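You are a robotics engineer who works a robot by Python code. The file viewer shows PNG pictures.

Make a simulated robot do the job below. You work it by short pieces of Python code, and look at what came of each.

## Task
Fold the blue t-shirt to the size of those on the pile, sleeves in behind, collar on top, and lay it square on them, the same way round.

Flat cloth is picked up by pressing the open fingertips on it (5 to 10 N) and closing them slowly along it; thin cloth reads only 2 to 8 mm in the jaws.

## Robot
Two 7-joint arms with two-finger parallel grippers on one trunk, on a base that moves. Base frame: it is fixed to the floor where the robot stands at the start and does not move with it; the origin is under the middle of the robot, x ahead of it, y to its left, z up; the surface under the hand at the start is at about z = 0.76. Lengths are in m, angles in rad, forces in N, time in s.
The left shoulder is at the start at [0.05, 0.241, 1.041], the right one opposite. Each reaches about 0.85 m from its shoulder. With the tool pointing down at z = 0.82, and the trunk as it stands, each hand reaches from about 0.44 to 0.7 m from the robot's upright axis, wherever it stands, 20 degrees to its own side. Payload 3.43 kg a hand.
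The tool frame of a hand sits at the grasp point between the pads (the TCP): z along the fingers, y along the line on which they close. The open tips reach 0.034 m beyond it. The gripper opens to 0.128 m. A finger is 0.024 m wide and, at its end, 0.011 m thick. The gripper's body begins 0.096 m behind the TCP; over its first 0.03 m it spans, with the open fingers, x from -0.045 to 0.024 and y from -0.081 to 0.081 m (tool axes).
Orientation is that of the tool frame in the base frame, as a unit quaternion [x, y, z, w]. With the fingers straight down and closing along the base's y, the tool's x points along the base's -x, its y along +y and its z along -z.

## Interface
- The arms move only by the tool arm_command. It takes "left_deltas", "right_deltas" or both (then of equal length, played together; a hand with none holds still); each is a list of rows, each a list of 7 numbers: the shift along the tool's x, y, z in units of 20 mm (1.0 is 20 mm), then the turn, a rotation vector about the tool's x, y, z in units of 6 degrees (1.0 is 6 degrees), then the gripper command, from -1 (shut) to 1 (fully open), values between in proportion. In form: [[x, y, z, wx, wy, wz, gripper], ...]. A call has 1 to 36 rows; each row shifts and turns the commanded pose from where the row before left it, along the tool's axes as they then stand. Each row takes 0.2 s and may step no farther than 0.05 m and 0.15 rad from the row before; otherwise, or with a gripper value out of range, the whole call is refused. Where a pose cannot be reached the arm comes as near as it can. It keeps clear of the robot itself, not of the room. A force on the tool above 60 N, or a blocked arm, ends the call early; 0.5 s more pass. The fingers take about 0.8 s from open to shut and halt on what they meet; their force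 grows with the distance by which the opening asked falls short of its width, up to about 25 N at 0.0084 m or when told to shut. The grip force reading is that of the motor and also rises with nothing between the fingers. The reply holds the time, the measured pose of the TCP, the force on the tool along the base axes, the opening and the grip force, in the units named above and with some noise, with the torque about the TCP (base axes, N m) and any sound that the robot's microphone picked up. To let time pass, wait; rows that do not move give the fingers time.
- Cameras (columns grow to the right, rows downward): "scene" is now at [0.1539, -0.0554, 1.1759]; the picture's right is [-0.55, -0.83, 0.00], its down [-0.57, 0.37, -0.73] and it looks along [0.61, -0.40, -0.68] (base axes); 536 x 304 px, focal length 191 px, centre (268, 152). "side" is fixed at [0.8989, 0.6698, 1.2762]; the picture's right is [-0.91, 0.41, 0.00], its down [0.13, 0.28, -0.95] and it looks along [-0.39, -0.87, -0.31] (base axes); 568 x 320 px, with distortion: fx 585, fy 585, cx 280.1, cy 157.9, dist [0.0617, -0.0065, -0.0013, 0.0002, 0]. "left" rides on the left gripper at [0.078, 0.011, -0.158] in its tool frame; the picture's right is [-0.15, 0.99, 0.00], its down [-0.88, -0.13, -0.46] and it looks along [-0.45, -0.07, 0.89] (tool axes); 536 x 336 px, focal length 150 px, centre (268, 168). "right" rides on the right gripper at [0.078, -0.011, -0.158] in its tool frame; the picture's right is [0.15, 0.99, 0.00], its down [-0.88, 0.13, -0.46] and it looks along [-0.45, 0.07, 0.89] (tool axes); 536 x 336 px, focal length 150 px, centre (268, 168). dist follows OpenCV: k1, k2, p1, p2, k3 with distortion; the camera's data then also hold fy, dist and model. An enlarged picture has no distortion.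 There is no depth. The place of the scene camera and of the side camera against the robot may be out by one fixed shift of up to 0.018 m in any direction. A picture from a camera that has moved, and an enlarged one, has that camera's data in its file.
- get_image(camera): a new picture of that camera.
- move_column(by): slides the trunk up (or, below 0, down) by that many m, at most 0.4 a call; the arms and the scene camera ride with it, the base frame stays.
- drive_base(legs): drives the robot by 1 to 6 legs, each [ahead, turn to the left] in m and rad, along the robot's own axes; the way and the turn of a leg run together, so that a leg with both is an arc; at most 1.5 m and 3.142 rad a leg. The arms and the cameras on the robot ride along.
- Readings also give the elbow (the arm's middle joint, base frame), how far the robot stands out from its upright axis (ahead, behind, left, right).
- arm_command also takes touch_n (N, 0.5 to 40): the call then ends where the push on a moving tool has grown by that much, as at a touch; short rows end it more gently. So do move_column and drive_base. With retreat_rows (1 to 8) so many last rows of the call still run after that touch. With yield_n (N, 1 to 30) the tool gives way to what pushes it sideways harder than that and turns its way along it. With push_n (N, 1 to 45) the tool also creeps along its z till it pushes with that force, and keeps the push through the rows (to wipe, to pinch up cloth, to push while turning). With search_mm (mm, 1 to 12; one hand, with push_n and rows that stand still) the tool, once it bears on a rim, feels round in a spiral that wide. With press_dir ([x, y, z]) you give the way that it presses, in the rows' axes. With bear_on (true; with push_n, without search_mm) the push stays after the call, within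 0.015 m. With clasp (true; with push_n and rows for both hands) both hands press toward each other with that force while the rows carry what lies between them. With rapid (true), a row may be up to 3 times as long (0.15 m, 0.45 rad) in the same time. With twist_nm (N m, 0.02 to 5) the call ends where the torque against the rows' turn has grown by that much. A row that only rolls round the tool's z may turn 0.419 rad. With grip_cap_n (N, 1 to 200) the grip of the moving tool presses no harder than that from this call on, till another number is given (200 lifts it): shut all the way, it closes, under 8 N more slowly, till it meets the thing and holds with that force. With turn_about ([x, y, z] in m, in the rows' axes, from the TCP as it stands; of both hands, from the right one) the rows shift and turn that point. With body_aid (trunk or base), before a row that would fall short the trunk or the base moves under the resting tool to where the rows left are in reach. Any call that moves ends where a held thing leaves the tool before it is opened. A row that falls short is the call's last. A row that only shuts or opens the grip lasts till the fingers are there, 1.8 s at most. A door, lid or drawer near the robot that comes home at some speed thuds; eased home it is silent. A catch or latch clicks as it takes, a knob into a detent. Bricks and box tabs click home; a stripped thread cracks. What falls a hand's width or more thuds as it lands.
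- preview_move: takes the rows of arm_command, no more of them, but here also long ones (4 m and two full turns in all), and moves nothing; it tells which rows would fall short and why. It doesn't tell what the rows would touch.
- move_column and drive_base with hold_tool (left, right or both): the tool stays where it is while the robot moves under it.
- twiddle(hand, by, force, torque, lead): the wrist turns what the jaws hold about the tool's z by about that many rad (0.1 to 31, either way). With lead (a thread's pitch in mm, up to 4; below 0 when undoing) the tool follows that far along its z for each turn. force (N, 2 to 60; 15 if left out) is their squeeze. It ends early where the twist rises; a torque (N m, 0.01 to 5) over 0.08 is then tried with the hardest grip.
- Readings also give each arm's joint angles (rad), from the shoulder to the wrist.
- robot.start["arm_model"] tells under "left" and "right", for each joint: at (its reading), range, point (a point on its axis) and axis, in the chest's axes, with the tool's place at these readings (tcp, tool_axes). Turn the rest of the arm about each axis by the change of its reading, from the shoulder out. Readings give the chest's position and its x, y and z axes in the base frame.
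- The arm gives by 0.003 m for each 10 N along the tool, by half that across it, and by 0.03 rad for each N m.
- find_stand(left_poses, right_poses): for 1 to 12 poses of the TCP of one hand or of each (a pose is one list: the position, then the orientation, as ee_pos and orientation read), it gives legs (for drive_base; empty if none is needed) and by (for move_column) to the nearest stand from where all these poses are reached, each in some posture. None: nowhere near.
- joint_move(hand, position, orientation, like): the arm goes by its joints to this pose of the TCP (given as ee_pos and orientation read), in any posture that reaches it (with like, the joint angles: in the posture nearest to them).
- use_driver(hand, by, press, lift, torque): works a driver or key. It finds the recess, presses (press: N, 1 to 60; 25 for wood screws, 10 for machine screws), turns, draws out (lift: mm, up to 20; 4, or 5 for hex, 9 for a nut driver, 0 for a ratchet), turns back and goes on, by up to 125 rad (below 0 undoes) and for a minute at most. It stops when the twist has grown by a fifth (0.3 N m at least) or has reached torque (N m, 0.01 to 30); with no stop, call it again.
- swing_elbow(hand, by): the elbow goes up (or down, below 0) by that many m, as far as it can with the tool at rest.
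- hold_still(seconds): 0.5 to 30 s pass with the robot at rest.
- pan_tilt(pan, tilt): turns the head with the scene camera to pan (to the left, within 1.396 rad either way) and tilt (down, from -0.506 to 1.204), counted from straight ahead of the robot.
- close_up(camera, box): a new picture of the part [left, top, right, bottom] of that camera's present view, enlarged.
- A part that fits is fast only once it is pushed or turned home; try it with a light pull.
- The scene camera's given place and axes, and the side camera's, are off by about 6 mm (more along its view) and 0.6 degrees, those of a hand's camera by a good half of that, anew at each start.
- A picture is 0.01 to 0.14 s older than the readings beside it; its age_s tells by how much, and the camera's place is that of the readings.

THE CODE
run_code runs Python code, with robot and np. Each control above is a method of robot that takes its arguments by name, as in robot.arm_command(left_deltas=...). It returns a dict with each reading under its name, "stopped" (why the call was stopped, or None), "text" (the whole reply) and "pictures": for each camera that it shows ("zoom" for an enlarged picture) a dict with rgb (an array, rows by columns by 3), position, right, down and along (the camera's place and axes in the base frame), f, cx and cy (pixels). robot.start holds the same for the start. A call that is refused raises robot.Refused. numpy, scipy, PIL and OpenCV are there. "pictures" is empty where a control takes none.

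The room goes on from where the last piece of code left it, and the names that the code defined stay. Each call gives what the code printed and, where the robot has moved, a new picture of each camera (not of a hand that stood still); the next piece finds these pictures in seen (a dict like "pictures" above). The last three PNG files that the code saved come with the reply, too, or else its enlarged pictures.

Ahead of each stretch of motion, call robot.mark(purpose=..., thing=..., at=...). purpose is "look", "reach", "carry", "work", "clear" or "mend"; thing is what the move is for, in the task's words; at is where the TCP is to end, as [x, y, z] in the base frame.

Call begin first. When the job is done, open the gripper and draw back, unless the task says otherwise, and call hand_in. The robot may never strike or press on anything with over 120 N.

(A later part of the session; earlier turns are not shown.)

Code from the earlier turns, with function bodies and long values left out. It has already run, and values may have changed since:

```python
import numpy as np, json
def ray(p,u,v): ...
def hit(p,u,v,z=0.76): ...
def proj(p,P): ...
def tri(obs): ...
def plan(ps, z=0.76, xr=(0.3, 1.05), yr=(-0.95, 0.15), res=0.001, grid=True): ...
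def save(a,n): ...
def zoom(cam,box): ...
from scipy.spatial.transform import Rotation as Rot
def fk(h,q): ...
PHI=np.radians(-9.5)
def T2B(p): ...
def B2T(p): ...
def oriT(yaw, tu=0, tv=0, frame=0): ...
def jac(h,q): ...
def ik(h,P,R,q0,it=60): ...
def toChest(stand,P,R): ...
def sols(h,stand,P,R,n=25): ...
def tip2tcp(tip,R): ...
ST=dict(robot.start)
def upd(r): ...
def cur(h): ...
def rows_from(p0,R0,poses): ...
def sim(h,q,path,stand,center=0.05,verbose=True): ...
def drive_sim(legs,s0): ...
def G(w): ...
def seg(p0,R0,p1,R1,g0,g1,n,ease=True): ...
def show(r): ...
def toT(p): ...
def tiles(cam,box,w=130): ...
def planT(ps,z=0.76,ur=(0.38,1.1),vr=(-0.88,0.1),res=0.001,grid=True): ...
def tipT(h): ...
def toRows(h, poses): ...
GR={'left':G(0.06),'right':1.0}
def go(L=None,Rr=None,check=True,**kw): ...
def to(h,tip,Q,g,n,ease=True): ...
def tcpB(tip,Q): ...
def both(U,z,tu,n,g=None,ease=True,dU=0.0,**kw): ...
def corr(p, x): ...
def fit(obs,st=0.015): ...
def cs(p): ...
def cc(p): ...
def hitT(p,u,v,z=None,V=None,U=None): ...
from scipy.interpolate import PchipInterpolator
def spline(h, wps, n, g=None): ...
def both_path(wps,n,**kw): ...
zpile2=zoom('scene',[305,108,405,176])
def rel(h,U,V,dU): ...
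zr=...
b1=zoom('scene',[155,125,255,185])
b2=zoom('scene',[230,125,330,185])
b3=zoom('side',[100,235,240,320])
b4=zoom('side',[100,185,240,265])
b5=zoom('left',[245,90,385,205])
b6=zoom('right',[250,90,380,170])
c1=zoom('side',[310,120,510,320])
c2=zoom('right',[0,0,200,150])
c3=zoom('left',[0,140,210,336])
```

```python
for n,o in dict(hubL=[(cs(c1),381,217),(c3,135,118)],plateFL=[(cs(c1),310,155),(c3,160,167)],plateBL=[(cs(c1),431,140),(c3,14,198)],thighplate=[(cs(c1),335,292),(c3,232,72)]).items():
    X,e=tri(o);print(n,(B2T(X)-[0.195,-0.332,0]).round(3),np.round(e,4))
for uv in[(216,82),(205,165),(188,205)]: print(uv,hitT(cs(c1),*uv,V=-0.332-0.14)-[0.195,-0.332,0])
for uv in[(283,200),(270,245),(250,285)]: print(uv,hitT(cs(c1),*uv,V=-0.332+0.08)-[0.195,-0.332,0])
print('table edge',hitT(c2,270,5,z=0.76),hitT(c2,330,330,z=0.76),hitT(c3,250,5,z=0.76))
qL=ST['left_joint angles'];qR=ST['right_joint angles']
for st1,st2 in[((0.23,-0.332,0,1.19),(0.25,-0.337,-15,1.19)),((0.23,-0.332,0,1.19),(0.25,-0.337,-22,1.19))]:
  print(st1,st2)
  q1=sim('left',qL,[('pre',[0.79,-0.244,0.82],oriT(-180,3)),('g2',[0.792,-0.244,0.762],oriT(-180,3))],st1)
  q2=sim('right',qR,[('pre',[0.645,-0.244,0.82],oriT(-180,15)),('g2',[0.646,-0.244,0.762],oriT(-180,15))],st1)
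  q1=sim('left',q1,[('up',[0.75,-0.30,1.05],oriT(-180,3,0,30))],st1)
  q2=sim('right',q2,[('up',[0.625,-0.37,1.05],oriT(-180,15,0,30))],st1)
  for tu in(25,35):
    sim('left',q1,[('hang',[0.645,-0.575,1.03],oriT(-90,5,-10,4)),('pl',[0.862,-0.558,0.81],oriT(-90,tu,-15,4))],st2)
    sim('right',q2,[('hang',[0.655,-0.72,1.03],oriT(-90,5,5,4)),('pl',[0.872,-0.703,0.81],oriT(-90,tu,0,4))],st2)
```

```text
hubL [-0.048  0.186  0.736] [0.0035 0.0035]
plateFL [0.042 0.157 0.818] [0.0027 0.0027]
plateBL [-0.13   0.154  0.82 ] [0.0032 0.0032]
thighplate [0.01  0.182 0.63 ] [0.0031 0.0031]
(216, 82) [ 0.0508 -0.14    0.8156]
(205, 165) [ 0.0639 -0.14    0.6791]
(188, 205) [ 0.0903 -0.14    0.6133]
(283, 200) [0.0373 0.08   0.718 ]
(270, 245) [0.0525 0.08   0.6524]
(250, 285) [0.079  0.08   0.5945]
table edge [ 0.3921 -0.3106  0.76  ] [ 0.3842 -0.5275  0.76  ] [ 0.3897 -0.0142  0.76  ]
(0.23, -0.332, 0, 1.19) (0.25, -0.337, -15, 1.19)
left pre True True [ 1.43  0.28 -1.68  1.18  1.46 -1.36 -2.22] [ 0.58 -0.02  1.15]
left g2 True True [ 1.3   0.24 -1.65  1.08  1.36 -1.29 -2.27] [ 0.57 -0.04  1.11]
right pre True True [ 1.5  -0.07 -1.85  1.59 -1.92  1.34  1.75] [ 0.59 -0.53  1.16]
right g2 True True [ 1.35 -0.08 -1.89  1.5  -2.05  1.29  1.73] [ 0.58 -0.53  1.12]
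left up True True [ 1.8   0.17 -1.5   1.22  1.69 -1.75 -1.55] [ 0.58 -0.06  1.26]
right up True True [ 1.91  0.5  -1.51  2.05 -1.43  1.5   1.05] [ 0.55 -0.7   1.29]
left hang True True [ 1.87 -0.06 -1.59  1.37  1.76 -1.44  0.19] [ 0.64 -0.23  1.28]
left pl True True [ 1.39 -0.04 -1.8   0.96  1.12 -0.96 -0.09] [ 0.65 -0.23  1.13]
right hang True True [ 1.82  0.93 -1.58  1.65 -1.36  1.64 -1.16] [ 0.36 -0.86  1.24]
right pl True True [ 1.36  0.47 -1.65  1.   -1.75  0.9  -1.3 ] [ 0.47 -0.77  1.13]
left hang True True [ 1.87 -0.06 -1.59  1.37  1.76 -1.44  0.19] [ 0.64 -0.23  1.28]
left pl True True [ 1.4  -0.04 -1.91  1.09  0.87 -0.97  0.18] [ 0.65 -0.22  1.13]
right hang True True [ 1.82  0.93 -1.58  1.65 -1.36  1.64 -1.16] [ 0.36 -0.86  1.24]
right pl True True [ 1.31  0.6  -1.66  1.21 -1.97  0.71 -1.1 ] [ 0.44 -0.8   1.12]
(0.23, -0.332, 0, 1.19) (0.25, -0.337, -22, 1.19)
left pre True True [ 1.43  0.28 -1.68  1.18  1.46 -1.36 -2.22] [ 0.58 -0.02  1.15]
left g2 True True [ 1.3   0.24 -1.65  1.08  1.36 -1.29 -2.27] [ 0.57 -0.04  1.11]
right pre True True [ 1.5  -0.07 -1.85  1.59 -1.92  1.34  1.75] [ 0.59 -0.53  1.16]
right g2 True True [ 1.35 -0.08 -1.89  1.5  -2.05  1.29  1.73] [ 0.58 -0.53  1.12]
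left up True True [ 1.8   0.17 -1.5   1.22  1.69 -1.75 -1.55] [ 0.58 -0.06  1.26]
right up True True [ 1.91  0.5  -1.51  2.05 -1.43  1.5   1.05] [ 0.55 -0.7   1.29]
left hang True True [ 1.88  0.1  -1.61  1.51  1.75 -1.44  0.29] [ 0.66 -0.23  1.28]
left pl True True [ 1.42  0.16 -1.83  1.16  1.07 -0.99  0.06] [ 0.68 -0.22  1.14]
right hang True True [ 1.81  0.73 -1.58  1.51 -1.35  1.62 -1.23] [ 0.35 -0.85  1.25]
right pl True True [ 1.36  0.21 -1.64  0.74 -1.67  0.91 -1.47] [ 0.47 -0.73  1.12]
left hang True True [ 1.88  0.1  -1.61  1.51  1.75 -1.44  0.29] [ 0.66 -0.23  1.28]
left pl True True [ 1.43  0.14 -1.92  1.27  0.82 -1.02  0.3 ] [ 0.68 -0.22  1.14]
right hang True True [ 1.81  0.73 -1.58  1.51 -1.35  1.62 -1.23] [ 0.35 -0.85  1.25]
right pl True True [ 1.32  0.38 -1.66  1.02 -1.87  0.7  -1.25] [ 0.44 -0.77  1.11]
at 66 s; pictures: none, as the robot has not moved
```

```python
st=(0.195,-0.332,-0.18,1.19)
path=[('g',[0.619,-0.468,0.776],oriT(-90)),('up',[0.5986,-0.469,1.125],oriT(-90,20)),('far',[0.823,-0.469,0.94],oriT(-90,25)),('m',[0.706,-0.469,0.819],oriT(-90,38)),('dn',[0.642,-0.469,0.775],oriT(-90,42)),('now',[0.614,-0.469,0.886],oriT(-90,6))]
sim('right',[2.112,0.412,-2.164,1.806,-1.131,1.152,-0.421],path,st,center=0)
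print('actual elbows: .528 -.699 1.213 | .413 -.755 1.38 | .522 -.687 1.274 | .523 -.712 1.21 | .531 -.692 1.165 | .499 -.736 1.266')
for st in[(0.28,-0.34,-8,1.19),(0.27,-0.34,-13,1.19)]:
  print(st)
  q1=sim('left',qL,[('pre',[0.79,-0.244,0.82],oriT(-180,0)),('g2',[0.792,-0.244,0.762],oriT(-180,0)),('up',[0.78,-0.25,1.0],oriT(-180,0)),('up2',[0.73,-0.39,1.05],oriT(-180,0,0,45)),('hang',[0.645,-0.575,1.03],oriT(-90,5,-15,4)),('pl',[0.862,-0.558,0.81],oriT(-90,22,-20,4))],st,center=0.01)
  q2=sim('right',qR,[('pre',[0.645,-0.244,0.82],oriT(-180,15)),('g2',[0.646,-0.244,0.762],oriT(-180,15)),('up',[0.634,-0.25,1.0],oriT(-180,15)),('up2',[0.627,-0.493,1.05],oriT(-180,15,0,45)),('hang',[0.655,-0.72,1.03],oriT(-90,5,0,4)),('pl',[0.872,-0.703,0.81],oriT(-90,22,-5,4))],st,center=0.01)
```

```text
right g True True [ 1.81  0.37 -2.38  1.78 -1.45  0.83 -0.31] [ 0.53 -0.67  1.25]
right up True True [ 2.62  0.62 -2.05  2.1  -1.09  1.29 -0.31] [ 0.38 -0.74  1.41]
right far True True [ 2.02  0.35 -2.27  1.49 -1.49  0.87 -0.47] [ 0.52 -0.67  1.31]
right m True True [ 1.82  0.38 -2.44  2.05 -2.55  1.    0.59] [ 0.53 -0.68  1.25]
right dn True True [ 1.65  0.3  -2.54  2.16 -2.82  1.26  0.86] [ 0.54 -0.66  1.2 ]
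right now True True [ 2.16  0.42 -2.4   2.02 -1.36  0.86 -0.24] [ 0.49 -0.69  1.34]
actual elbows: .528 -.699 1.213 | .413 -.755 1.38 | .522 -.687 1.274 | .523 -.712 1.21 | .531 -.692 1.165 | .499 -.736 1.266
(0.28, -0.34, -8, 1.19)
left pre True True [ 1.47  0.6  -1.75  1.57  1.49 -1.34 -2.01] [0.65 0.01 1.16]
left g2 True True [ 1.36  0.56 -1.76  1.48  1.41 -1.25 -2.03] [0.65 0.   1.13]
left up True True [ 1.75  0.61 -1.56  1.63  1.72 -1.67 -1.98] [0.64 0.02 1.24]
left up2 True True [ 1.88  0.22 -1.57  1.46  1.87 -1.67 -0.96] [ 0.66 -0.1   1.28]
left hang True True [ 1.91 -0.13 -1.6   1.45  1.78 -1.3   0.21] [ 0.64 -0.21  1.29]
left pl True True [ 1.45 -0.14 -1.93  0.97  1.3  -0.81 -0.12] [ 0.65 -0.21  1.15]
right pre True True [ 1.57 -0.27 -1.91  1.6  -1.85  1.28  1.82] [ 0.6  -0.53  1.18]
right g2 True True [ 1.42 -0.29 -1.99  1.51 -1.98  1.24  1.81] [ 0.6  -0.52  1.14]
right up True True [ 1.81 -0.19 -1.52  1.69 -1.59  1.59  1.74] [ 0.6  -0.55  1.26]
right up2 True True [ 1.78  0.79 -1.34  2.21 -1.36  1.55  0.54] [ 0.49 -0.82  1.24]
right hang True True [ 1.72  1.18 -1.39  1.94 -1.45  1.77 -1.  ] [ 0.39 -0.88  1.21]
right pl True True [ 1.33  0.73 -1.6   1.35 -1.98  1.04 -1.02] [ 0.5  -0.81  1.13]
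(0.27, -0.34, -13, 1.19)
left pre True True [ 1.47  0.72 -1.75  1.63  1.48 -1.33 -1.99] [0.65 0.01 1.16]
left g2 True True [ 1.36  0.68 -1.76  1.54  1.4  -1.24 -2.01] [0.65 0.   1.13]
left up True True [ 1.75  0.74 -1.56  1.69  1.72 -1.68 -1.96] [0.65 0.02 1.23]
left up2 True True [ 1.88  0.34 -1.58  1.53  1.86 -1.68 -0.93] [ 0.67 -0.1   1.28]
left hang True True [ 1.91 -0.02 -1.61  1.51  1.76 -1.31  0.26] [ 0.65 -0.21  1.29]
left pl True True [ 1.46 -0.01 -1.93  1.06  1.26 -0.81 -0.05] [ 0.67 -0.21  1.15]
right pre True True [ 1.56 -0.36 -1.91  1.49 -1.83  1.26  1.71] [ 0.57 -0.53  1.18]
right g2 True True [ 1.4  -0.37 -1.98  1.4  -1.96  1.22  1.69] [ 0.56 -0.52  1.13]
right up True True [ 1.8  -0.27 -1.51  1.59 -1.61  1.59  1.64] [ 0.57 -0.55  1.26]
right up2 True True [ 1.75  0.66 -1.34  2.1  -1.39  1.55  0.46] [ 0.47 -0.81  1.24]
right hang True True [ 1.72  1.01 -1.41  1.82 -1.46  1.75 -1.04] [ 0.38 -0.87  1.22]
right pl True True [ 1.34  0.54 -1.6   1.16 -1.94  1.03 -1.12] [ 0.49 -0.79  1.13]
at 66 s; pictures: none, as the robot has not moved
```

```python
pL=np.array([0.791,-0.246,0.765]);pR=np.array([0.649,-0.2425,0.765])
QL=oriT(-180,-3,0,-1.3);QR=oriT(-180,10,0,-1.3);g2=G(0.048)
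robot.mark(purpose='reach',thing='blue t-shirt',at=tcpB(pR,QR))
r=upd(robot.drive_base(legs=[[0.045,0.0]]));show(r)
L=spline('left',[([0.765,-0.16,0.875],oriT(-160,0,0,-1),g2),(pL+[0,0.004,0.06],QL,g2),(pL+[0,0,0.022],QL,g2)],22)
Rr=spline('right',[([0.645,-0.33,0.875],oriT(-160,9,0,-1),g2),(pR+[0,-0.004,0.06],QR,g2),(pR+[0,0,0.022],QR,g2)],22)
r=go(L,Rr)
if r:
    zl=zoom('left',[188,90,348,190]);zr=zoom('right',[188,90,348,190])
    save(np.hstack([planT(zl,z=0.767,ur=(0.74,0.87),vr=(-0.32,-0.17),res=0.0003),planT(zr,z=0.767,ur=(0.60,0.73),vr=(-0.32,-0.17),res=0.0003)[:434]]),'a.png')
```

```text
stopped None
left tipT [ 0.6676 -0.0358  0.8845] z [ 0.11  0.01 -0.99] F [-0.5, -0.2, -0.4] gap 0.022 0.0 q [1.588, 1.152, -1.716, 2.037, 1.428, -1.386, -0.667] elbT [0.434 0.182 1.19 ]
right tipT [ 0.658  -0.4689  0.8847] z [ 0.11  0.   -0.99] F [-0.9, 0.1, 1.0] gap 0.0224 0.1 q [1.894, 0.595, -2.07, 2.021, -1.569, 1.154, -0.19] elbT [ 0.544 -0.735  1.266]
base [0.1829, -0.3701, -0.171] chest [0.1809, -0.369, 1.1902] out [0.48, 0.28, 0.58, 0.47] t 66.7
stopped None
left tipT [ 0.7905 -0.2461  0.7875] z [-0.05  0.   -1.  ] F [0.0, 0.4, 0.4] gap 0.0479 0.1 q [1.393, 0.211, -1.721, 1.007, 1.56, -1.356, -2.36] elbT [ 0.591 -0.048  1.133]
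right tipT [ 0.6484 -0.2422  0.7868] z [ 0.17 -0.01 -0.98] F [-0.4, -0.2, 2.3] gap 0.0464 0.1 q [1.599, -0.164, -2.051, 1.473, -1.681, 1.114, 1.717] elbT [ 0.592 -0.507  1.19 ]
base [0.1831, -0.3701, -0.171] chest [0.1805, -0.3689, 1.1901] out [0.66, 0.28, 0.36, 0.3] t 71.4
at 71 s; pictures: scene, right, left, side, a.png
```

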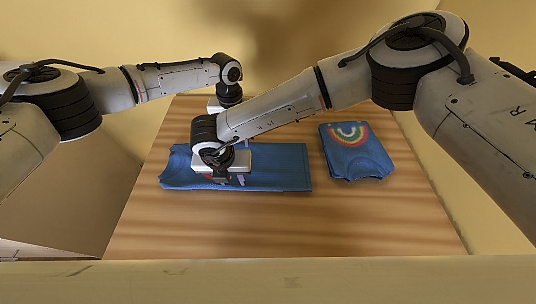

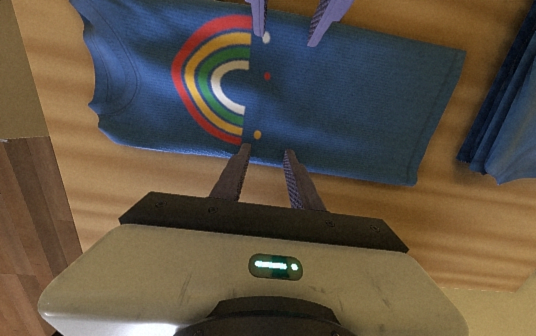

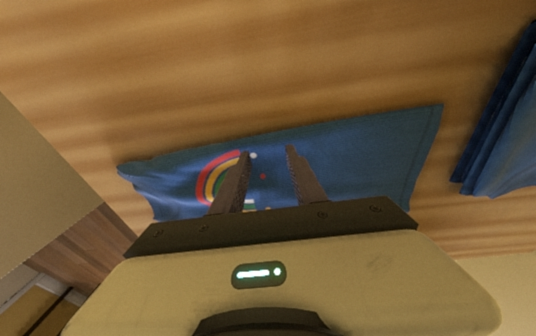

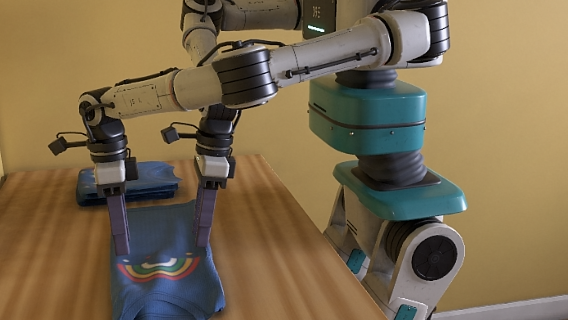

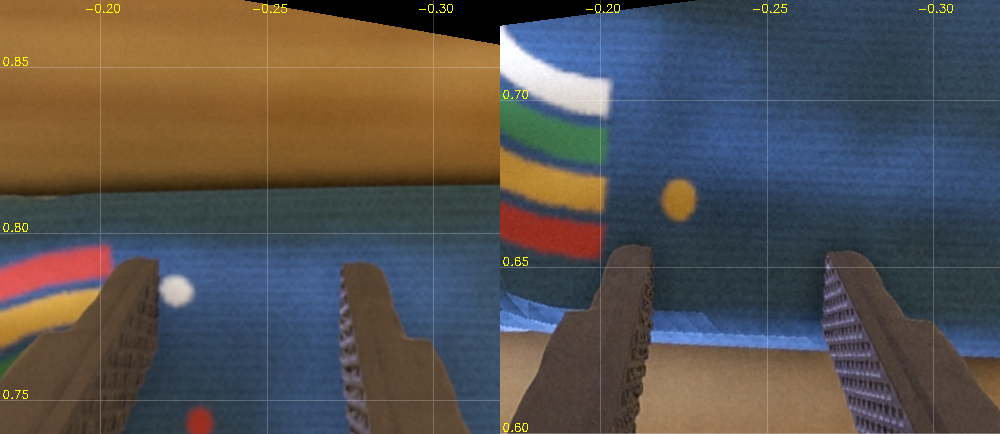

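```python
robot.mark(purpose='work',thing='blue t-shirt',at=tcpB(pR,QR))
L=to('left',pL+[0.001,0,0.003],QL,g2,3);Rr=to('right',pR+[-0.001,0,0.004],QR,g2,3)
L+=[L[-1]]*7;Rr+=[Rr[-1]]*7
r=go(L,Rr,push_n=8)
print(ST.get('left_mean force'),ST.get('right_mean force'))
if ST['right_wrist_force'][2]<6.5:
    r=upd(robot.arm_command(right_deltas=[[0,0,0.05,0,0,0,g2]]+[[0,0,0,0,0,0,g2]]*4,push_n=8));show(r)
if ST['right_wrist_force'][2]>5.5 and ST['left_wrist_force'][2]>5.5:
    rows=[[0,0,0,0,0,0,float(g)] for g in np.linspace(g2,-1,9)[1:]]+[[0,0,0,0,0,0,-1]]
    r=upd(robot.arm_command(left_deltas=rows,right_deltas=rows,push_n=7.5));show(r)
    GR['left']=GR['right']=-1
zl=zoom('left',[188,100,348,200]);zr=zoom('right',[138,0,408,190]);zs=zoom('side',[60,190,290,320])
```

```text
stopped None
left tipT [ 0.7918 -0.246   0.7636] z [-0.05  0.   -1.  ] F [-1.3, 2.3, 7.6] gap 0.0479 0.1 q [1.346, 0.183, -1.721, 0.941, 1.538, -1.325, -2.381] elbT [ 0.589 -0.056  1.118]
right tipT [ 0.6481 -0.2422  0.7666] z [ 0.17  0.   -0.98] F [-1.8, 1.0, 4.7] gap 0.0464 0.1 q [1.557, -0.171, -2.079, 1.445, -1.716, 1.08, 1.721] elbT [ 0.591 -0.506  1.176]
base [0.1831, -0.3701, -0.171] chest [0.1796, -0.3689, 1.1902] out [0.66, 0.28, 0.35, 0.3] t 73.7
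[-1.54, 2.55, 9.26] [-0.93, 0.49, 2.12]
stopped None
left tipT [ 0.7918 -0.246   0.7637] z [-0.05  0.   -1.  ] F [-1.2, 2.3, 7.5] gap 0.0479 0.1 q [1.344, 0.183, -1.721, 0.941, 1.538, -1.325, -2.381] elbT [ 0.589 -0.056  1.118]
right tipT [ 0.6482 -0.242   0.7662] z [ 0.17  0.   -0.98] F [-2.3, 0.3, 8.1] gap 0.0464 0.2 q [1.555, -0.173, -2.08, 1.442, -1.714, 1.082, 1.719] elbT [ 0.591 -0.505  1.176]
base [0.1831, -0.3701, -0.171] chest [0.1794, -0.3689, 1.1901] out [0.66, 0.28, 0.35, 0.3] t 75.0
stopped None
left tipT [ 0.7923 -0.2465  0.7636] z [-0.05 -0.   -1.  ] F [-0.9, 1.0, 7.5] gap 0.0084 5.5 q [1.344, 0.183, -1.717, 0.941, 1.536, -1.323, -2.382] elbT [ 0.589 -0.056  1.118]
right tipT [ 0.6485 -0.2421  0.7662] z [ 0.18 -0.   -0.98] F [-0.9, 0.1, 7.5] gap 0.0087 7.2 q [1.555, -0.173, -2.08, 1.442, -1.716, 1.082, 1.714] elbT [ 0.591 -0.505  1.175]
base [0.1831, -0.3701, -0.171] chest [0.1795, -0.369, 1.1902] out [0.66, 0.28, 0.35, 0.3] t 83.4
at 83 s; pictures: scene, right, left, side, 130_zoom.png, 131_zoom.png, 132_zoom.png
```

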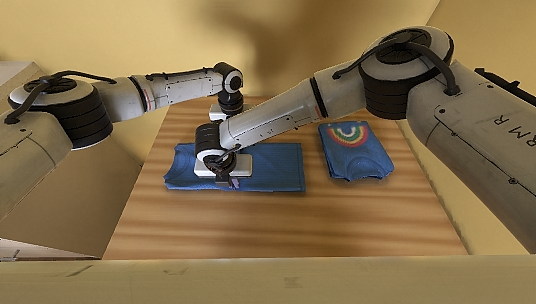

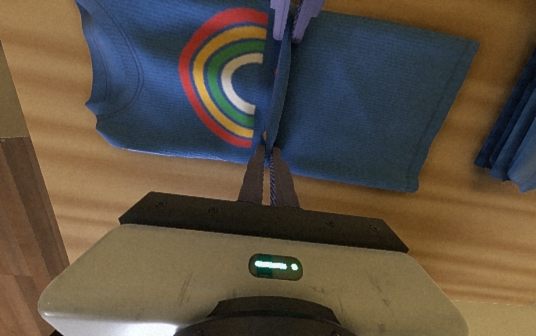

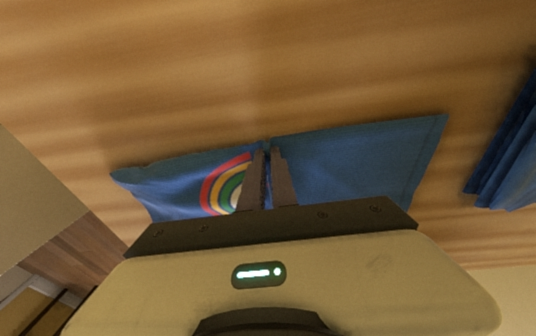

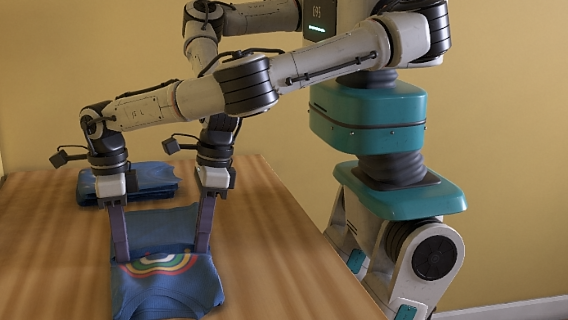

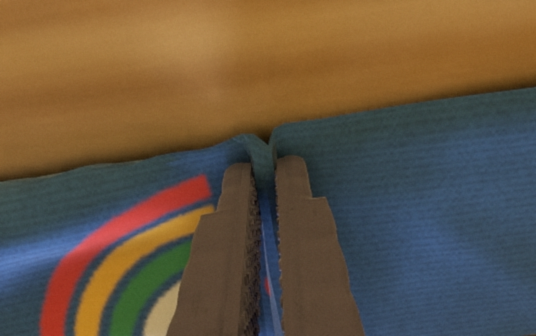

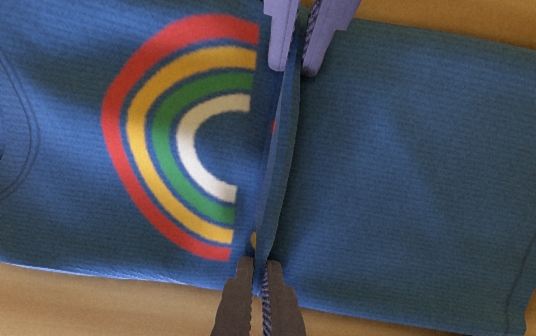

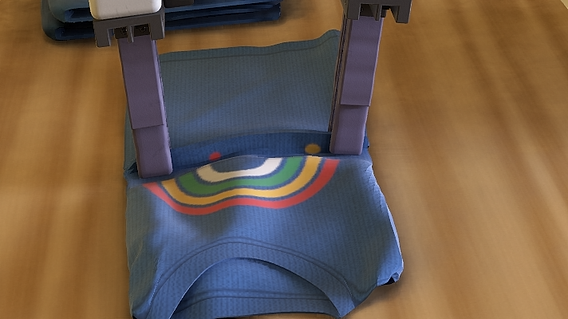

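```python
robot.mark(purpose='carry',thing='blue t-shirt',at=tcpB([0.872,-0.703,0.82],oriT(-90,25,-10,4)))
r=go(to('left',[0.790,-0.246,0.90],QL,-1,10),to('right',[0.644,-0.2425,0.902],QR,-1,10))
zl=zoom('left',[148,80,388,230]);zr=zoom('right',[138,0,408,190]);zs=zoom('side',[40,140,320,320])
```

```text
stopped None
left tipT [ 0.7892 -0.2462  0.8966] z [-0.06  0.01 -1.  ] F [-1.0, 1.6, -0.2] gap 0.0076 4.1 q [1.553, 0.258, -1.627, 1.117, 1.621, -1.552, -2.307] elbT [ 0.595 -0.033  1.184]
right tipT [ 0.6444 -0.2431  0.9005] z [ 0.17 -0.   -0.98] F [-0.7, 1.5, -0.5] gap 0.0087 6.3 q [1.794, -0.084, -1.861, 1.595, -1.527, 1.276, 1.689] elbT [ 0.59  -0.531  1.253]
base [0.1831, -0.3701, -0.171] chest [0.1804, -0.3689, 1.1902] out [0.66, 0.28, 0.37, 0.3] t 85.8
at 86 s; pictures: scene, right, left, side, 136_zoom.png, 137_zoom.png, 138_zoom.png
```

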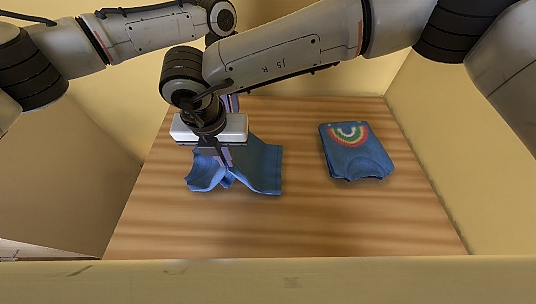

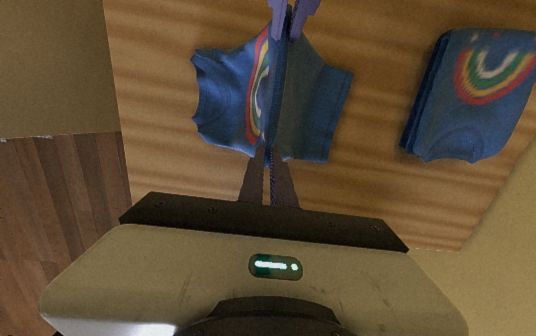

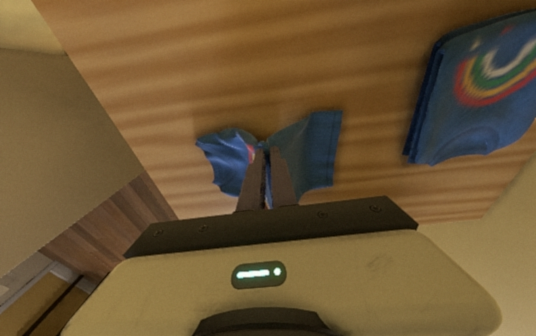

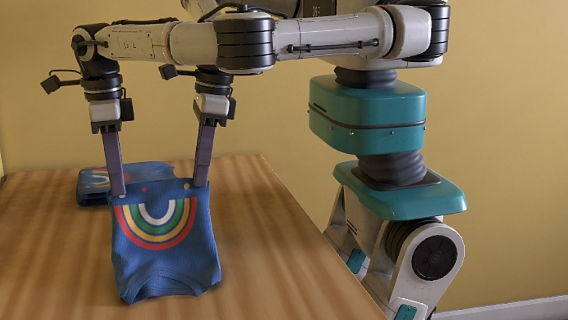

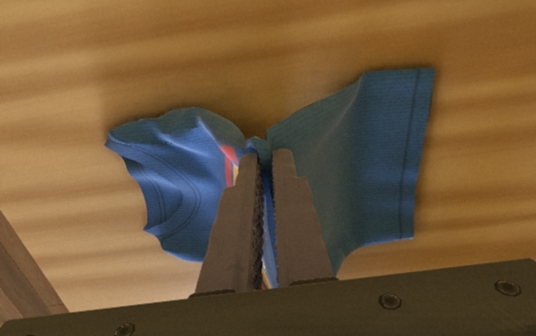

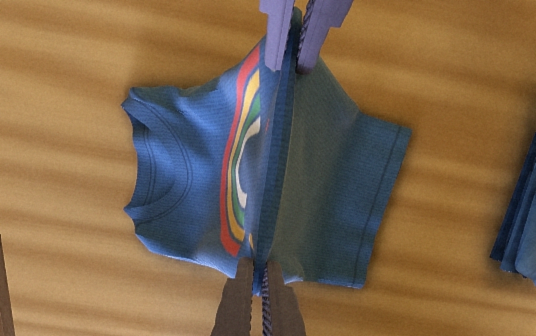

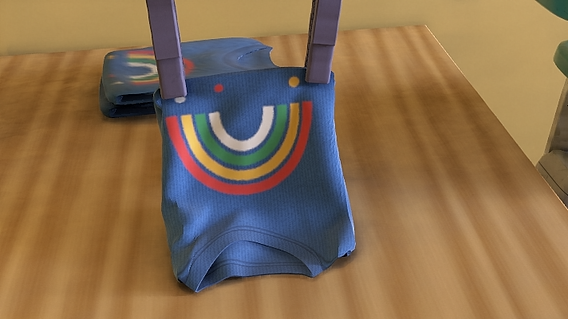

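```python
d1=zoom('scene',[175,130,295,205]);d2=zoom('right',[380,10,536,180])
```

```text
at 86 s; pictures: 140_zoom.png, 141_zoom.png
```

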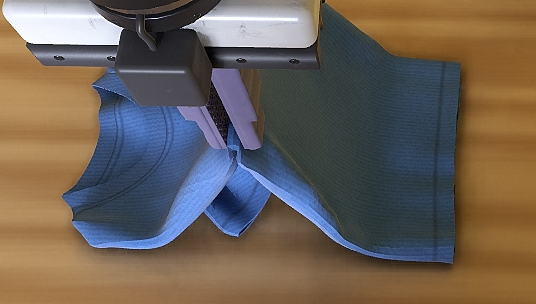

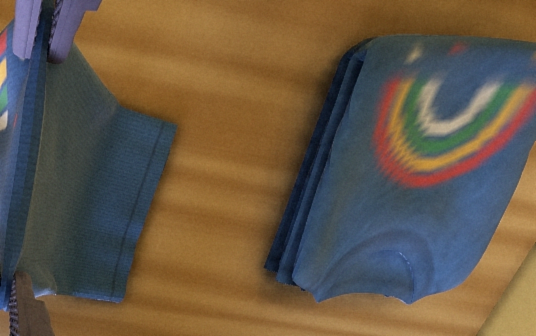

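```python
print('table right edge',hitT(seen['right'],463,250,z=0.76),hitT(cc(seen['scene']),460,245,z=0.76),hitT(cc(seen['scene']),384,97,z=0.76))
HALF=0.0725
def pair(c,ang,tu=0,dv=0,half=HALF):
    # c: middle of the two tips; ang: direction in which the hem side faces (0 = +U); returns left and right (tip,Q)
    a=np.radians(ang);e=np.array([-np.sin(a),np.cos(a),0]);c=np.array(c,float)
    return (c+half*e,oriT(-90,tu,-3+dv,ang)),(c-half*e,oriT(-90,tu,10+dv,ang))
def pstate():
    l,_=tipT('left');r_,Rr=tipT('right');d=l-r_
    return (l+r_)/2,np.degrees(np.arctan2(-d[0],d[1])),np.linalg.norm(d[:2])/2
def pair_path(keys,n,gs=None):
    # keys: rows of (U,V,z,ang,tu,dv), first is the present state
    K=np.array(keys,float);w=np.array([1,1,1,0.0025,0.002,0.002])
    d=np.r_[0,np.cumsum(np.linalg.norm(np.diff(K,axis=0)*w,axis=1))];d/=d[-1];f=PchipInterpolator(d,K);L=[];Rr=[]
    for i in range(1,n+1):
        s=i/n;s=min(1,0.4*s+0.6*(3*s*s-2*s**3));k=f(s);a,b=pair(k[:3],*k[3:])
        L.append((*a,-1));Rr.append((*b,-1))
    return L,Rr
c,ang,half=pstate();print(c,ang,half)
a,b=pair(c,ang);print(np.degrees(Rot.from_matrix(a[1].T@tipT('left')[1]).magnitude()),np.degrees(Rot.from_matrix(b[1].T@tipT('right')[1]).magnitude()))
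K1=[(*c,ang,0,0),(0.715,-0.246,0.99,-91,0,0),(0.705,-0.27,1.035,-75,0,-2),(0.69,-0.31,1.04,-45,0,-6)]
L,Rr=pair_path(K1,24)
r=go(L,Rr)
zs=zoom('side',[40,40,360,300]);zc=zoom('scene',[170,60,370,220])
```

```text
table right edge [ 0.3919 -0.8637  0.76  ] [ 0.4707 -0.8461  0.76  ] [ 1.0714 -0.8673  0.76  ]
[ 0.71678902 -0.24465814  0.89853634] -91.22175020018169 0.0724234609171591
0.41200638992063815 0.25547081681128714
stopped None
left tipT [ 0.7409 -0.2584  1.0391] z [-0.11 -0.11 -0.99] F [0.0, 1.4, 0.0] gap 0.0076 3.4 q [1.777, 0.367, -1.518, 1.285, 1.878, -1.714, -1.395] elbT [ 5.800e-01 -1.000e-03  1.251e+00]
right tipT [ 0.6396 -0.3607  1.0394] z [ 0.05  0.05 -1.  ] F [-0.8, 1.5, 0.1] gap 0.0084 4.9 q [1.916, 0.363, -1.578, 1.792, -1.269, 1.56, 0.651] elbT [ 0.568 -0.667  1.29 ]
base [0.1831, -0.3702, -0.171] chest [0.1806, -0.3688, 1.1893] out [0.61, 0.28, 0.4, 0.38] t 91.3
at 92 s; pictures: scene, right, left, side, 144_zoom.png, 145_zoom.png
```

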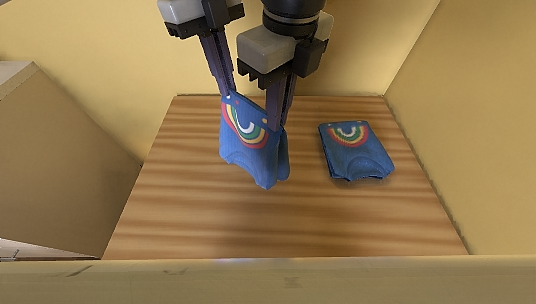

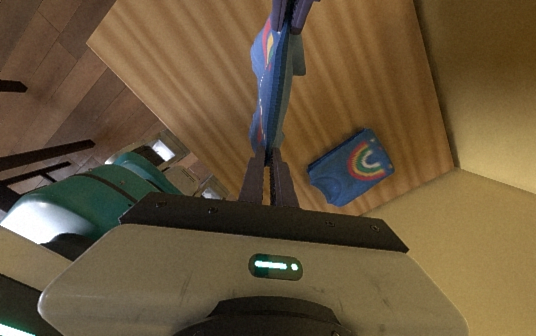

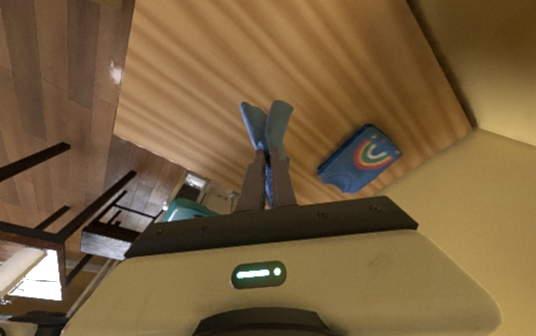

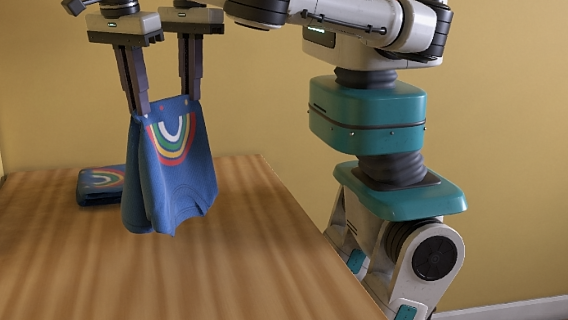

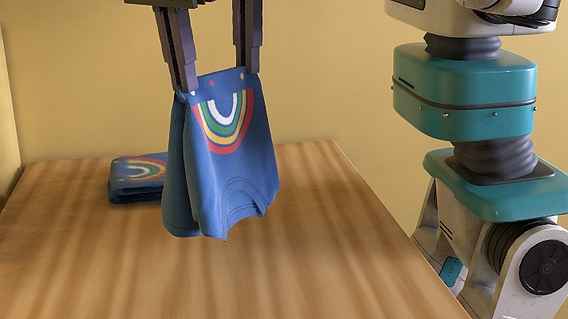

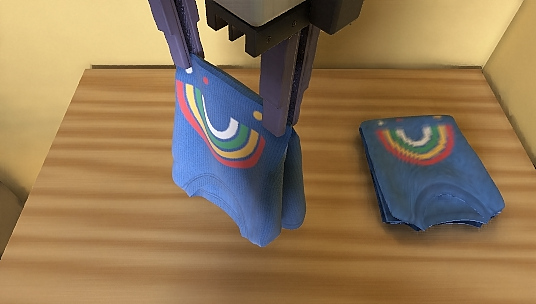

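```python
for n,o in dict(neckL=[(cs(zs),224,241),(cc(zc),189,196)],neckR=[(cs(zs),263,216),(cc(zc),266,247)],hemL=[(cs(zs),180,238),(seen['left'],283,101)]).items():
    X,e=tri(o);print(n,B2T(X).round(4),np.round(e,4))
robot.mark(purpose='carry',thing='blue t-shirt',at=tcpB([0.872,-0.703,0.82],oriT(-90,25,-10,4)))
r=upd(robot.swing_elbow(hand='right',by=0.10));show(r)
r=upd(robot.drive_base(legs=[[0.004,float(np.radians(-23))]]));show(r)
print(pstate(),B2T(ST['robot x, y, heading'][:2]+[0]),np.degrees(ST['robot x, y, heading'][2]-PHI))
```

```text
neckL [ 0.7001 -0.2263  0.8058] [0.0009 0.0009]
neckR [ 0.6212 -0.3522  0.7857] [0.0037 0.0037]
hemL [ 0.7726 -0.2869  0.7909] [0.0075 0.0075]
stopped None
left tipT [ 0.741  -0.2584  1.039 ] z [-0.11 -0.11 -0.99] F [-0.6, 1.1, -0.2] gap 0.0076 4.2 q [1.773, 0.367, -1.52, 1.285, 1.876, -1.712, -1.396] elbT [ 5.800e-01 -1.000e-03  1.252e+00]
right tipT [ 0.6397 -0.3611  1.0392] z [ 0.05  0.05 -1.  ] F [-0.4, -0.9, 0.5] gap 0.0084 5.1 q [2.304, 0.274, -2.026, 1.794, -0.93, 1.206, 0.473] elbT [ 0.519 -0.643  1.388]
base [0.1831, -0.3701, -0.171] chest [0.1806, -0.3691, 1.191] out [0.61, 0.28, 0.4, 0.37] t 93.2
stopped stopped in leg 1: the robot was blocked (the scanner: something stands in the base's way); the commanded pose is now the measured one
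left tipT [ 0.7455 -0.3963  1.0391] z [-0.13 -0.08 -0.99] F [-0.3, 1.3, 0.3] gap 0.0076 4.0 q [1.773, 0.367, -1.52, 1.285, 1.876, -1.712, -1.396] elbT [ 0.659 -0.106  1.252]
right tipT [ 0.6202 -0.468   1.0393] z [ 0.06  0.03 -1.  ] F [-0.2, 0.9, 0.0] gap 0.0084 6.1 q [2.302, 0.276, -2.023, 1.796, -0.934, 1.208, 0.475] elbT [ 0.429 -0.707  1.387]
base [0.1811, -0.3716, -0.436] chest [0.183, -0.3698, 1.191] out [0.61, 0.28, 0.4, 0.37] t 98.2
(array([ 0.68283987, -0.4321374 ,  1.03919532]), np.float64(-60.215575666780396), np.float64(0.07215415372595503)) [ 0.23994801 -0.33661361  0.        ] -15.480959867703891
at 98 s; pictures: scene, right, left, side
```

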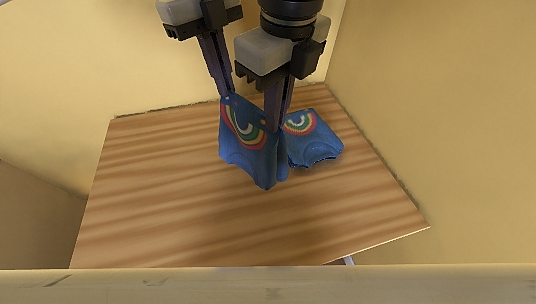

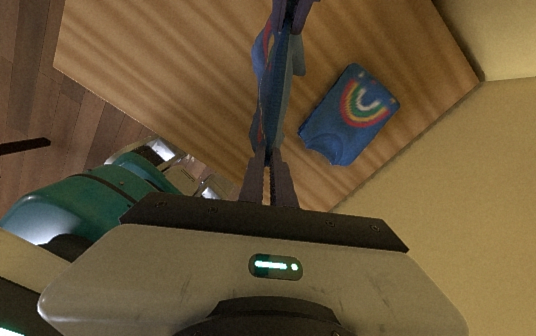

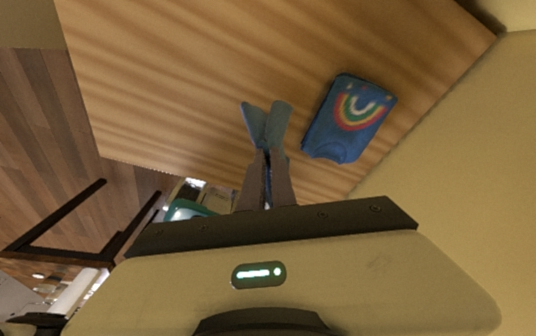

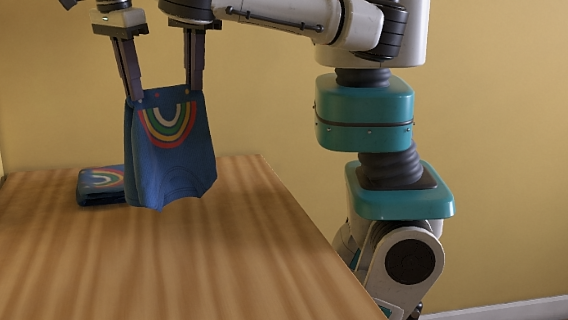

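```python
def stand_now():
    b=B2T(ST['chest position']);return (b[0],b[1],np.degrees(ST['robot x, y, heading'][2]-PHI),b[2])
def predict(L,Rr,center=0.005,step=4):
    st=stand_now()
    for h,Pth in(('left',L),('right',Rr)):
        idx=list(range(step-1,len(Pth),step))
        if idx[-1]!=len(Pth)-1: idx.append(len(Pth)-1)
        sim(h,ST[h+'_joint angles'],[(str(i),Pth[i][0],Pth[i][1]) for i in idx],st,center=center)
c,ang,half=pstate()
KA=[(*c,ang,0,-6),(0.64,-0.505,1.042,-28,-7,-13),(0.61,-0.575,1.035,-8,-11,-18)]
KB=[KA[-1],(0.60,-0.625,1.018,1,-12,-20),(0.60,-0.650,1.003,4,-12,-20)]
KC=[KB[-1],(0.68,-0.645,0.997,4,-6,-19),(0.78,-0.638,0.91,4,7,-17),(0.866,-0.632,0.824,4,20,-15)]
LA,RA=pair_path(KA,16);LB_,RB=pair_path(KB,8);LC,RC=pair_path(KC,24)
predict(LA+LB_+LC,RA+RB+RC,center=0.003,step=8)
r=go(LA,RA)
```

```text
left 7 True True [ 1.78  0.37 -1.52  1.42  2.01 -1.6  -0.73] [ 0.66 -0.1   1.25]
left 15 True True [ 1.77  0.33 -1.53  1.61  2.   -1.33 -0.13] [ 0.66 -0.12  1.25]
left 23 True True [ 1.74  0.16 -1.6   1.58  1.86 -1.14  0.21] [ 0.66 -0.17  1.24]
left 31 True True [ 1.73  0.14 -1.62  1.36  1.81 -1.2  -0.02] [ 0.66 -0.17  1.24]
left 39 True True [ 1.59  0.08 -1.78  1.15  1.56 -1.03 -0.16] [ 0.65 -0.19  1.19]
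left 47 True True [ 1.46 -0.02 -1.87  0.9   1.39 -0.88 -0.22] [ 0.64 -0.22  1.15]
right 7 True True [ 2.18  0.49 -1.98  1.71 -0.95  1.48 -0.24] [ 0.42 -0.77  1.35]
right 15 True True [ 2.13  0.57 -2.    1.64 -1.07  1.68 -0.77] [ 0.41 -0.79  1.33]
right 23 True True [ 2.07  0.67 -2.05  1.63 -1.25  1.67 -1.1 ] [ 0.4  -0.81  1.3 ]
right 31 True True [ 1.97  0.52 -2.01  1.33 -1.3   1.57 -1.2 ] [ 0.44 -0.78  1.29]
right 39 True True [ 1.72  0.41 -1.99  1.09 -1.44  1.19 -1.24] [ 0.48 -0.76  1.23]
right 47 True True [ 1.52  0.3  -1.95  0.83 -1.51  0.92 -1.31] [ 0.49 -0.73  1.17]
stopped None
left tipT [ 0.6198 -0.5039  1.0354] z [-0.23 -0.33 -0.92] F [-0.7, 0.3, 1.3] gap 0.0072 3.6 q [1.766, 0.332, -1.531, 1.611, 1.998, -1.326, -0.133] elbT [ 0.66  -0.117  1.251]
right tipT [ 0.6    -0.6465  1.0355] z [-0.2  -0.11 -0.97] F [0.1, 1.1, 0.3] gap 0.008 4.7 q [2.135, 0.56, -2.011, 1.641, -1.066, 1.667, -0.775] elbT [ 0.41  -0.787  1.33 ]
base [0.1811, -0.3716, -0.436] chest [0.1829, -0.3698, 1.1914] out [0.53, 0.28, 0.38, 0.46] t 101.9
at 102 s; pictures: scene, right, left, side
```

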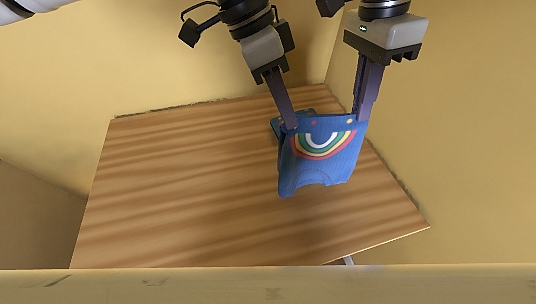

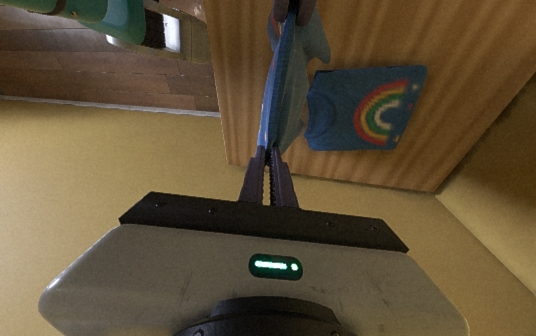

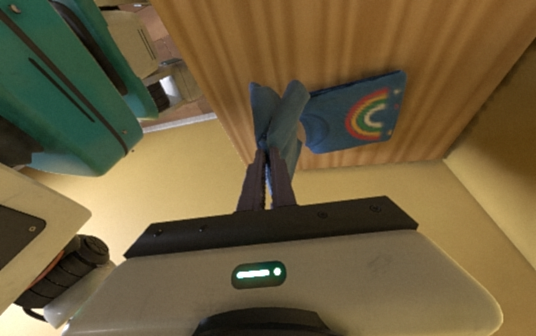

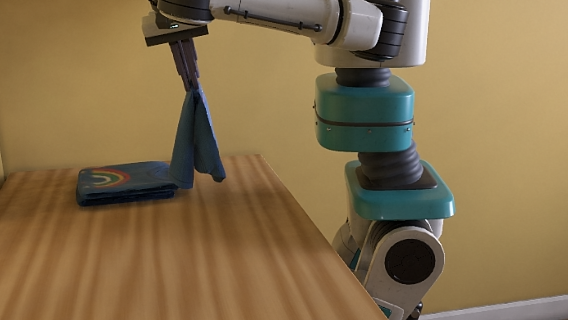

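```python
e1=zoom('side',[110,70,290,215]);e2=zoom('left',[215,60,415,185]);e3=zoom('right',[235,0,445,170]);e4=zoom('right',[100,90,230,130]);e5=zoom('scene',[250,95,400,205])
save(np.hstack([e1['rgb'],np.pad(e5['rgb'],((0,e1['rgb'].shape[0]-e5['rgb'].shape[0]),(0,0),(0,0)))]),'a.png');save(np.hstack([e2['rgb'],e3['rgb']]),'b.png');save(e4['rgb'],'c.png')
X,e=tri([(seen['right'],536,326),(seen['left'],536,257)]);print(B2T(X),e)
print(hitT(seen['right'],436,193,z=0.76),hitT(seen['left'],445,159,z=0.76),hitT(seen['right'],227,164,z=0.76))
```

```text
[ 1.29012365 -1.08730984  0.97996937] [np.float64(0.003676180027712586), np.float64(0.0036761800277121857)]
[ 1.0831 -0.8691  0.76  ] [ 1.0912 -0.8638  0.76  ] [ 0.3787 -0.8589  0.76  ]
at 103 s; pictures: a.png, b.png, c.png
```

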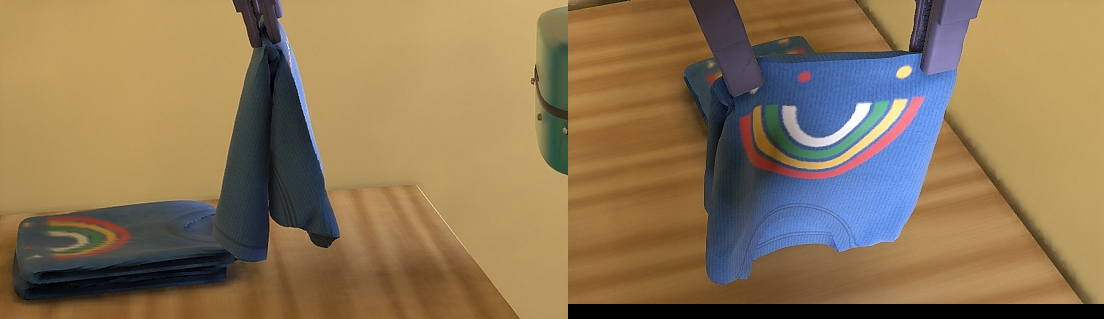

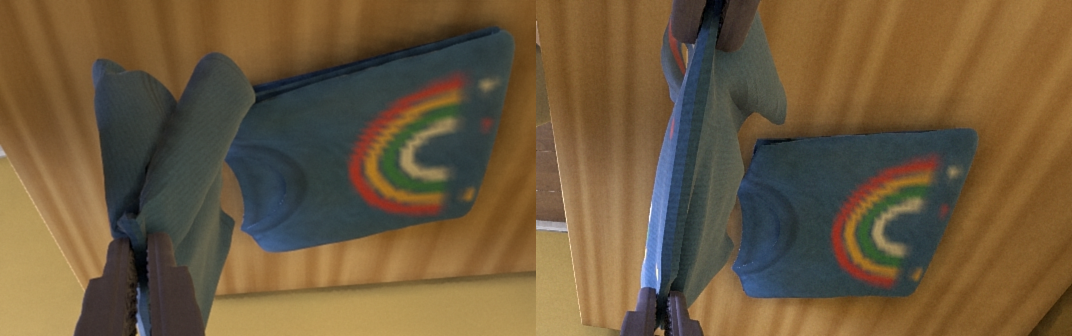

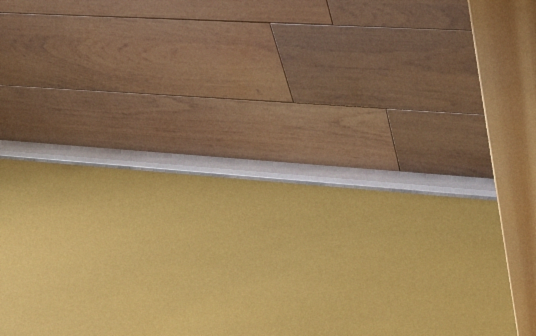

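```python
print('wall foot',hitT(e4,400,171,z=0),hitT(e4,10,140,z=0))
print(pstate())
for z in(0.80,0.815):
    print(z,'hemL(left cam)',hitT(e2,213,54,z=z),hitT(e2,255,97,z=z),'hemR(left cam)',hitT(e2,234,219,z=z),'hemR(right)',hitT(e3,199,250,z=z),'hemL(right)',hitT(e3,249,122,z=z))
    print('   collar L',hitT(e2,100,60,z=z),hitT(cc(e5),144,280,z=z),'neck',hitT(cc(e5),181,279,z=z),hitT(cc(e5),272,251,z=z),'R',hitT(cc(e5),329,240,z=z))
for n,o in dict(hemLfar=[(cs(e1),214,233),(e2,255,97),(e3,249,122)],hemLout=[(cs(e1),245,260),(e2,213,54)],shL=[(cs(e1),328,247),(e2,100,60),(cc(e5),150,284)]).items():
    X,e=tri(o);print(n,B2T(X).round(4),np.round(e,4))
save(np.hstack([planT(e2,z=0.795,ur=(0.55,0.92),vr=(-0.8,-0.42),res=0.0007),planT(e3,z=0.795,ur=(0.55,0.92),vr=(-0.8,-0.42),res=0.0007)]),'a.png')
```

```text
wall foot [-0.2539 -0.8616  0.    ] [-1.2858 -0.8474  0.    ]
(array([ 0.60992329, -0.57521594,  1.03548304]), np.float64(-7.919590910405093), np.float64(0.07197439229455231))
0.8 hemL(left cam) [ 0.6506 -0.4991  0.8   ] [ 0.682  -0.5434  0.8   ] hemR(left cam) [ 0.6477 -0.6811  0.8   ] hemR(right) [ 0.6513 -0.6768  0.8   ] hemL(right) [ 0.6842 -0.5335  0.8   ]
   collar L [ 0.5524 -0.4807  0.8   ] [ 0.5687 -0.4758  0.8   ] neck [ 0.5593 -0.5123  0.8   ] [ 0.5621 -0.615   0.8   ] R [ 0.557  -0.6789  0.8   ]
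0.815 hemL(left cam) [ 0.6517 -0.494   0.815 ] [ 0.6819 -0.5366  0.815 ] hemR(left cam) [ 0.649  -0.6689  0.815 ] hemR(right) [ 0.6507 -0.672   0.815 ] hemL(right) [ 0.6824 -0.534   0.815 ]
   collar L [ 0.5574 -0.4763  0.815 ] [ 0.5629 -0.4732  0.815 ] neck [ 0.5538 -0.5086  0.815 ] [ 0.5565 -0.6082  0.815 ] R [ 0.5515 -0.6703  0.815 ]
hemLfar [ 0.6813 -0.5339  0.8213] [0.0009 0.0006 0.0004]
hemLout [ 0.6513 -0.499   0.8004] [0.0007 0.0007]
shL [ 0.5606 -0.4777  0.8139] [0.006  0.0036 0.0027]
at 103 s; pictures: a.png
```

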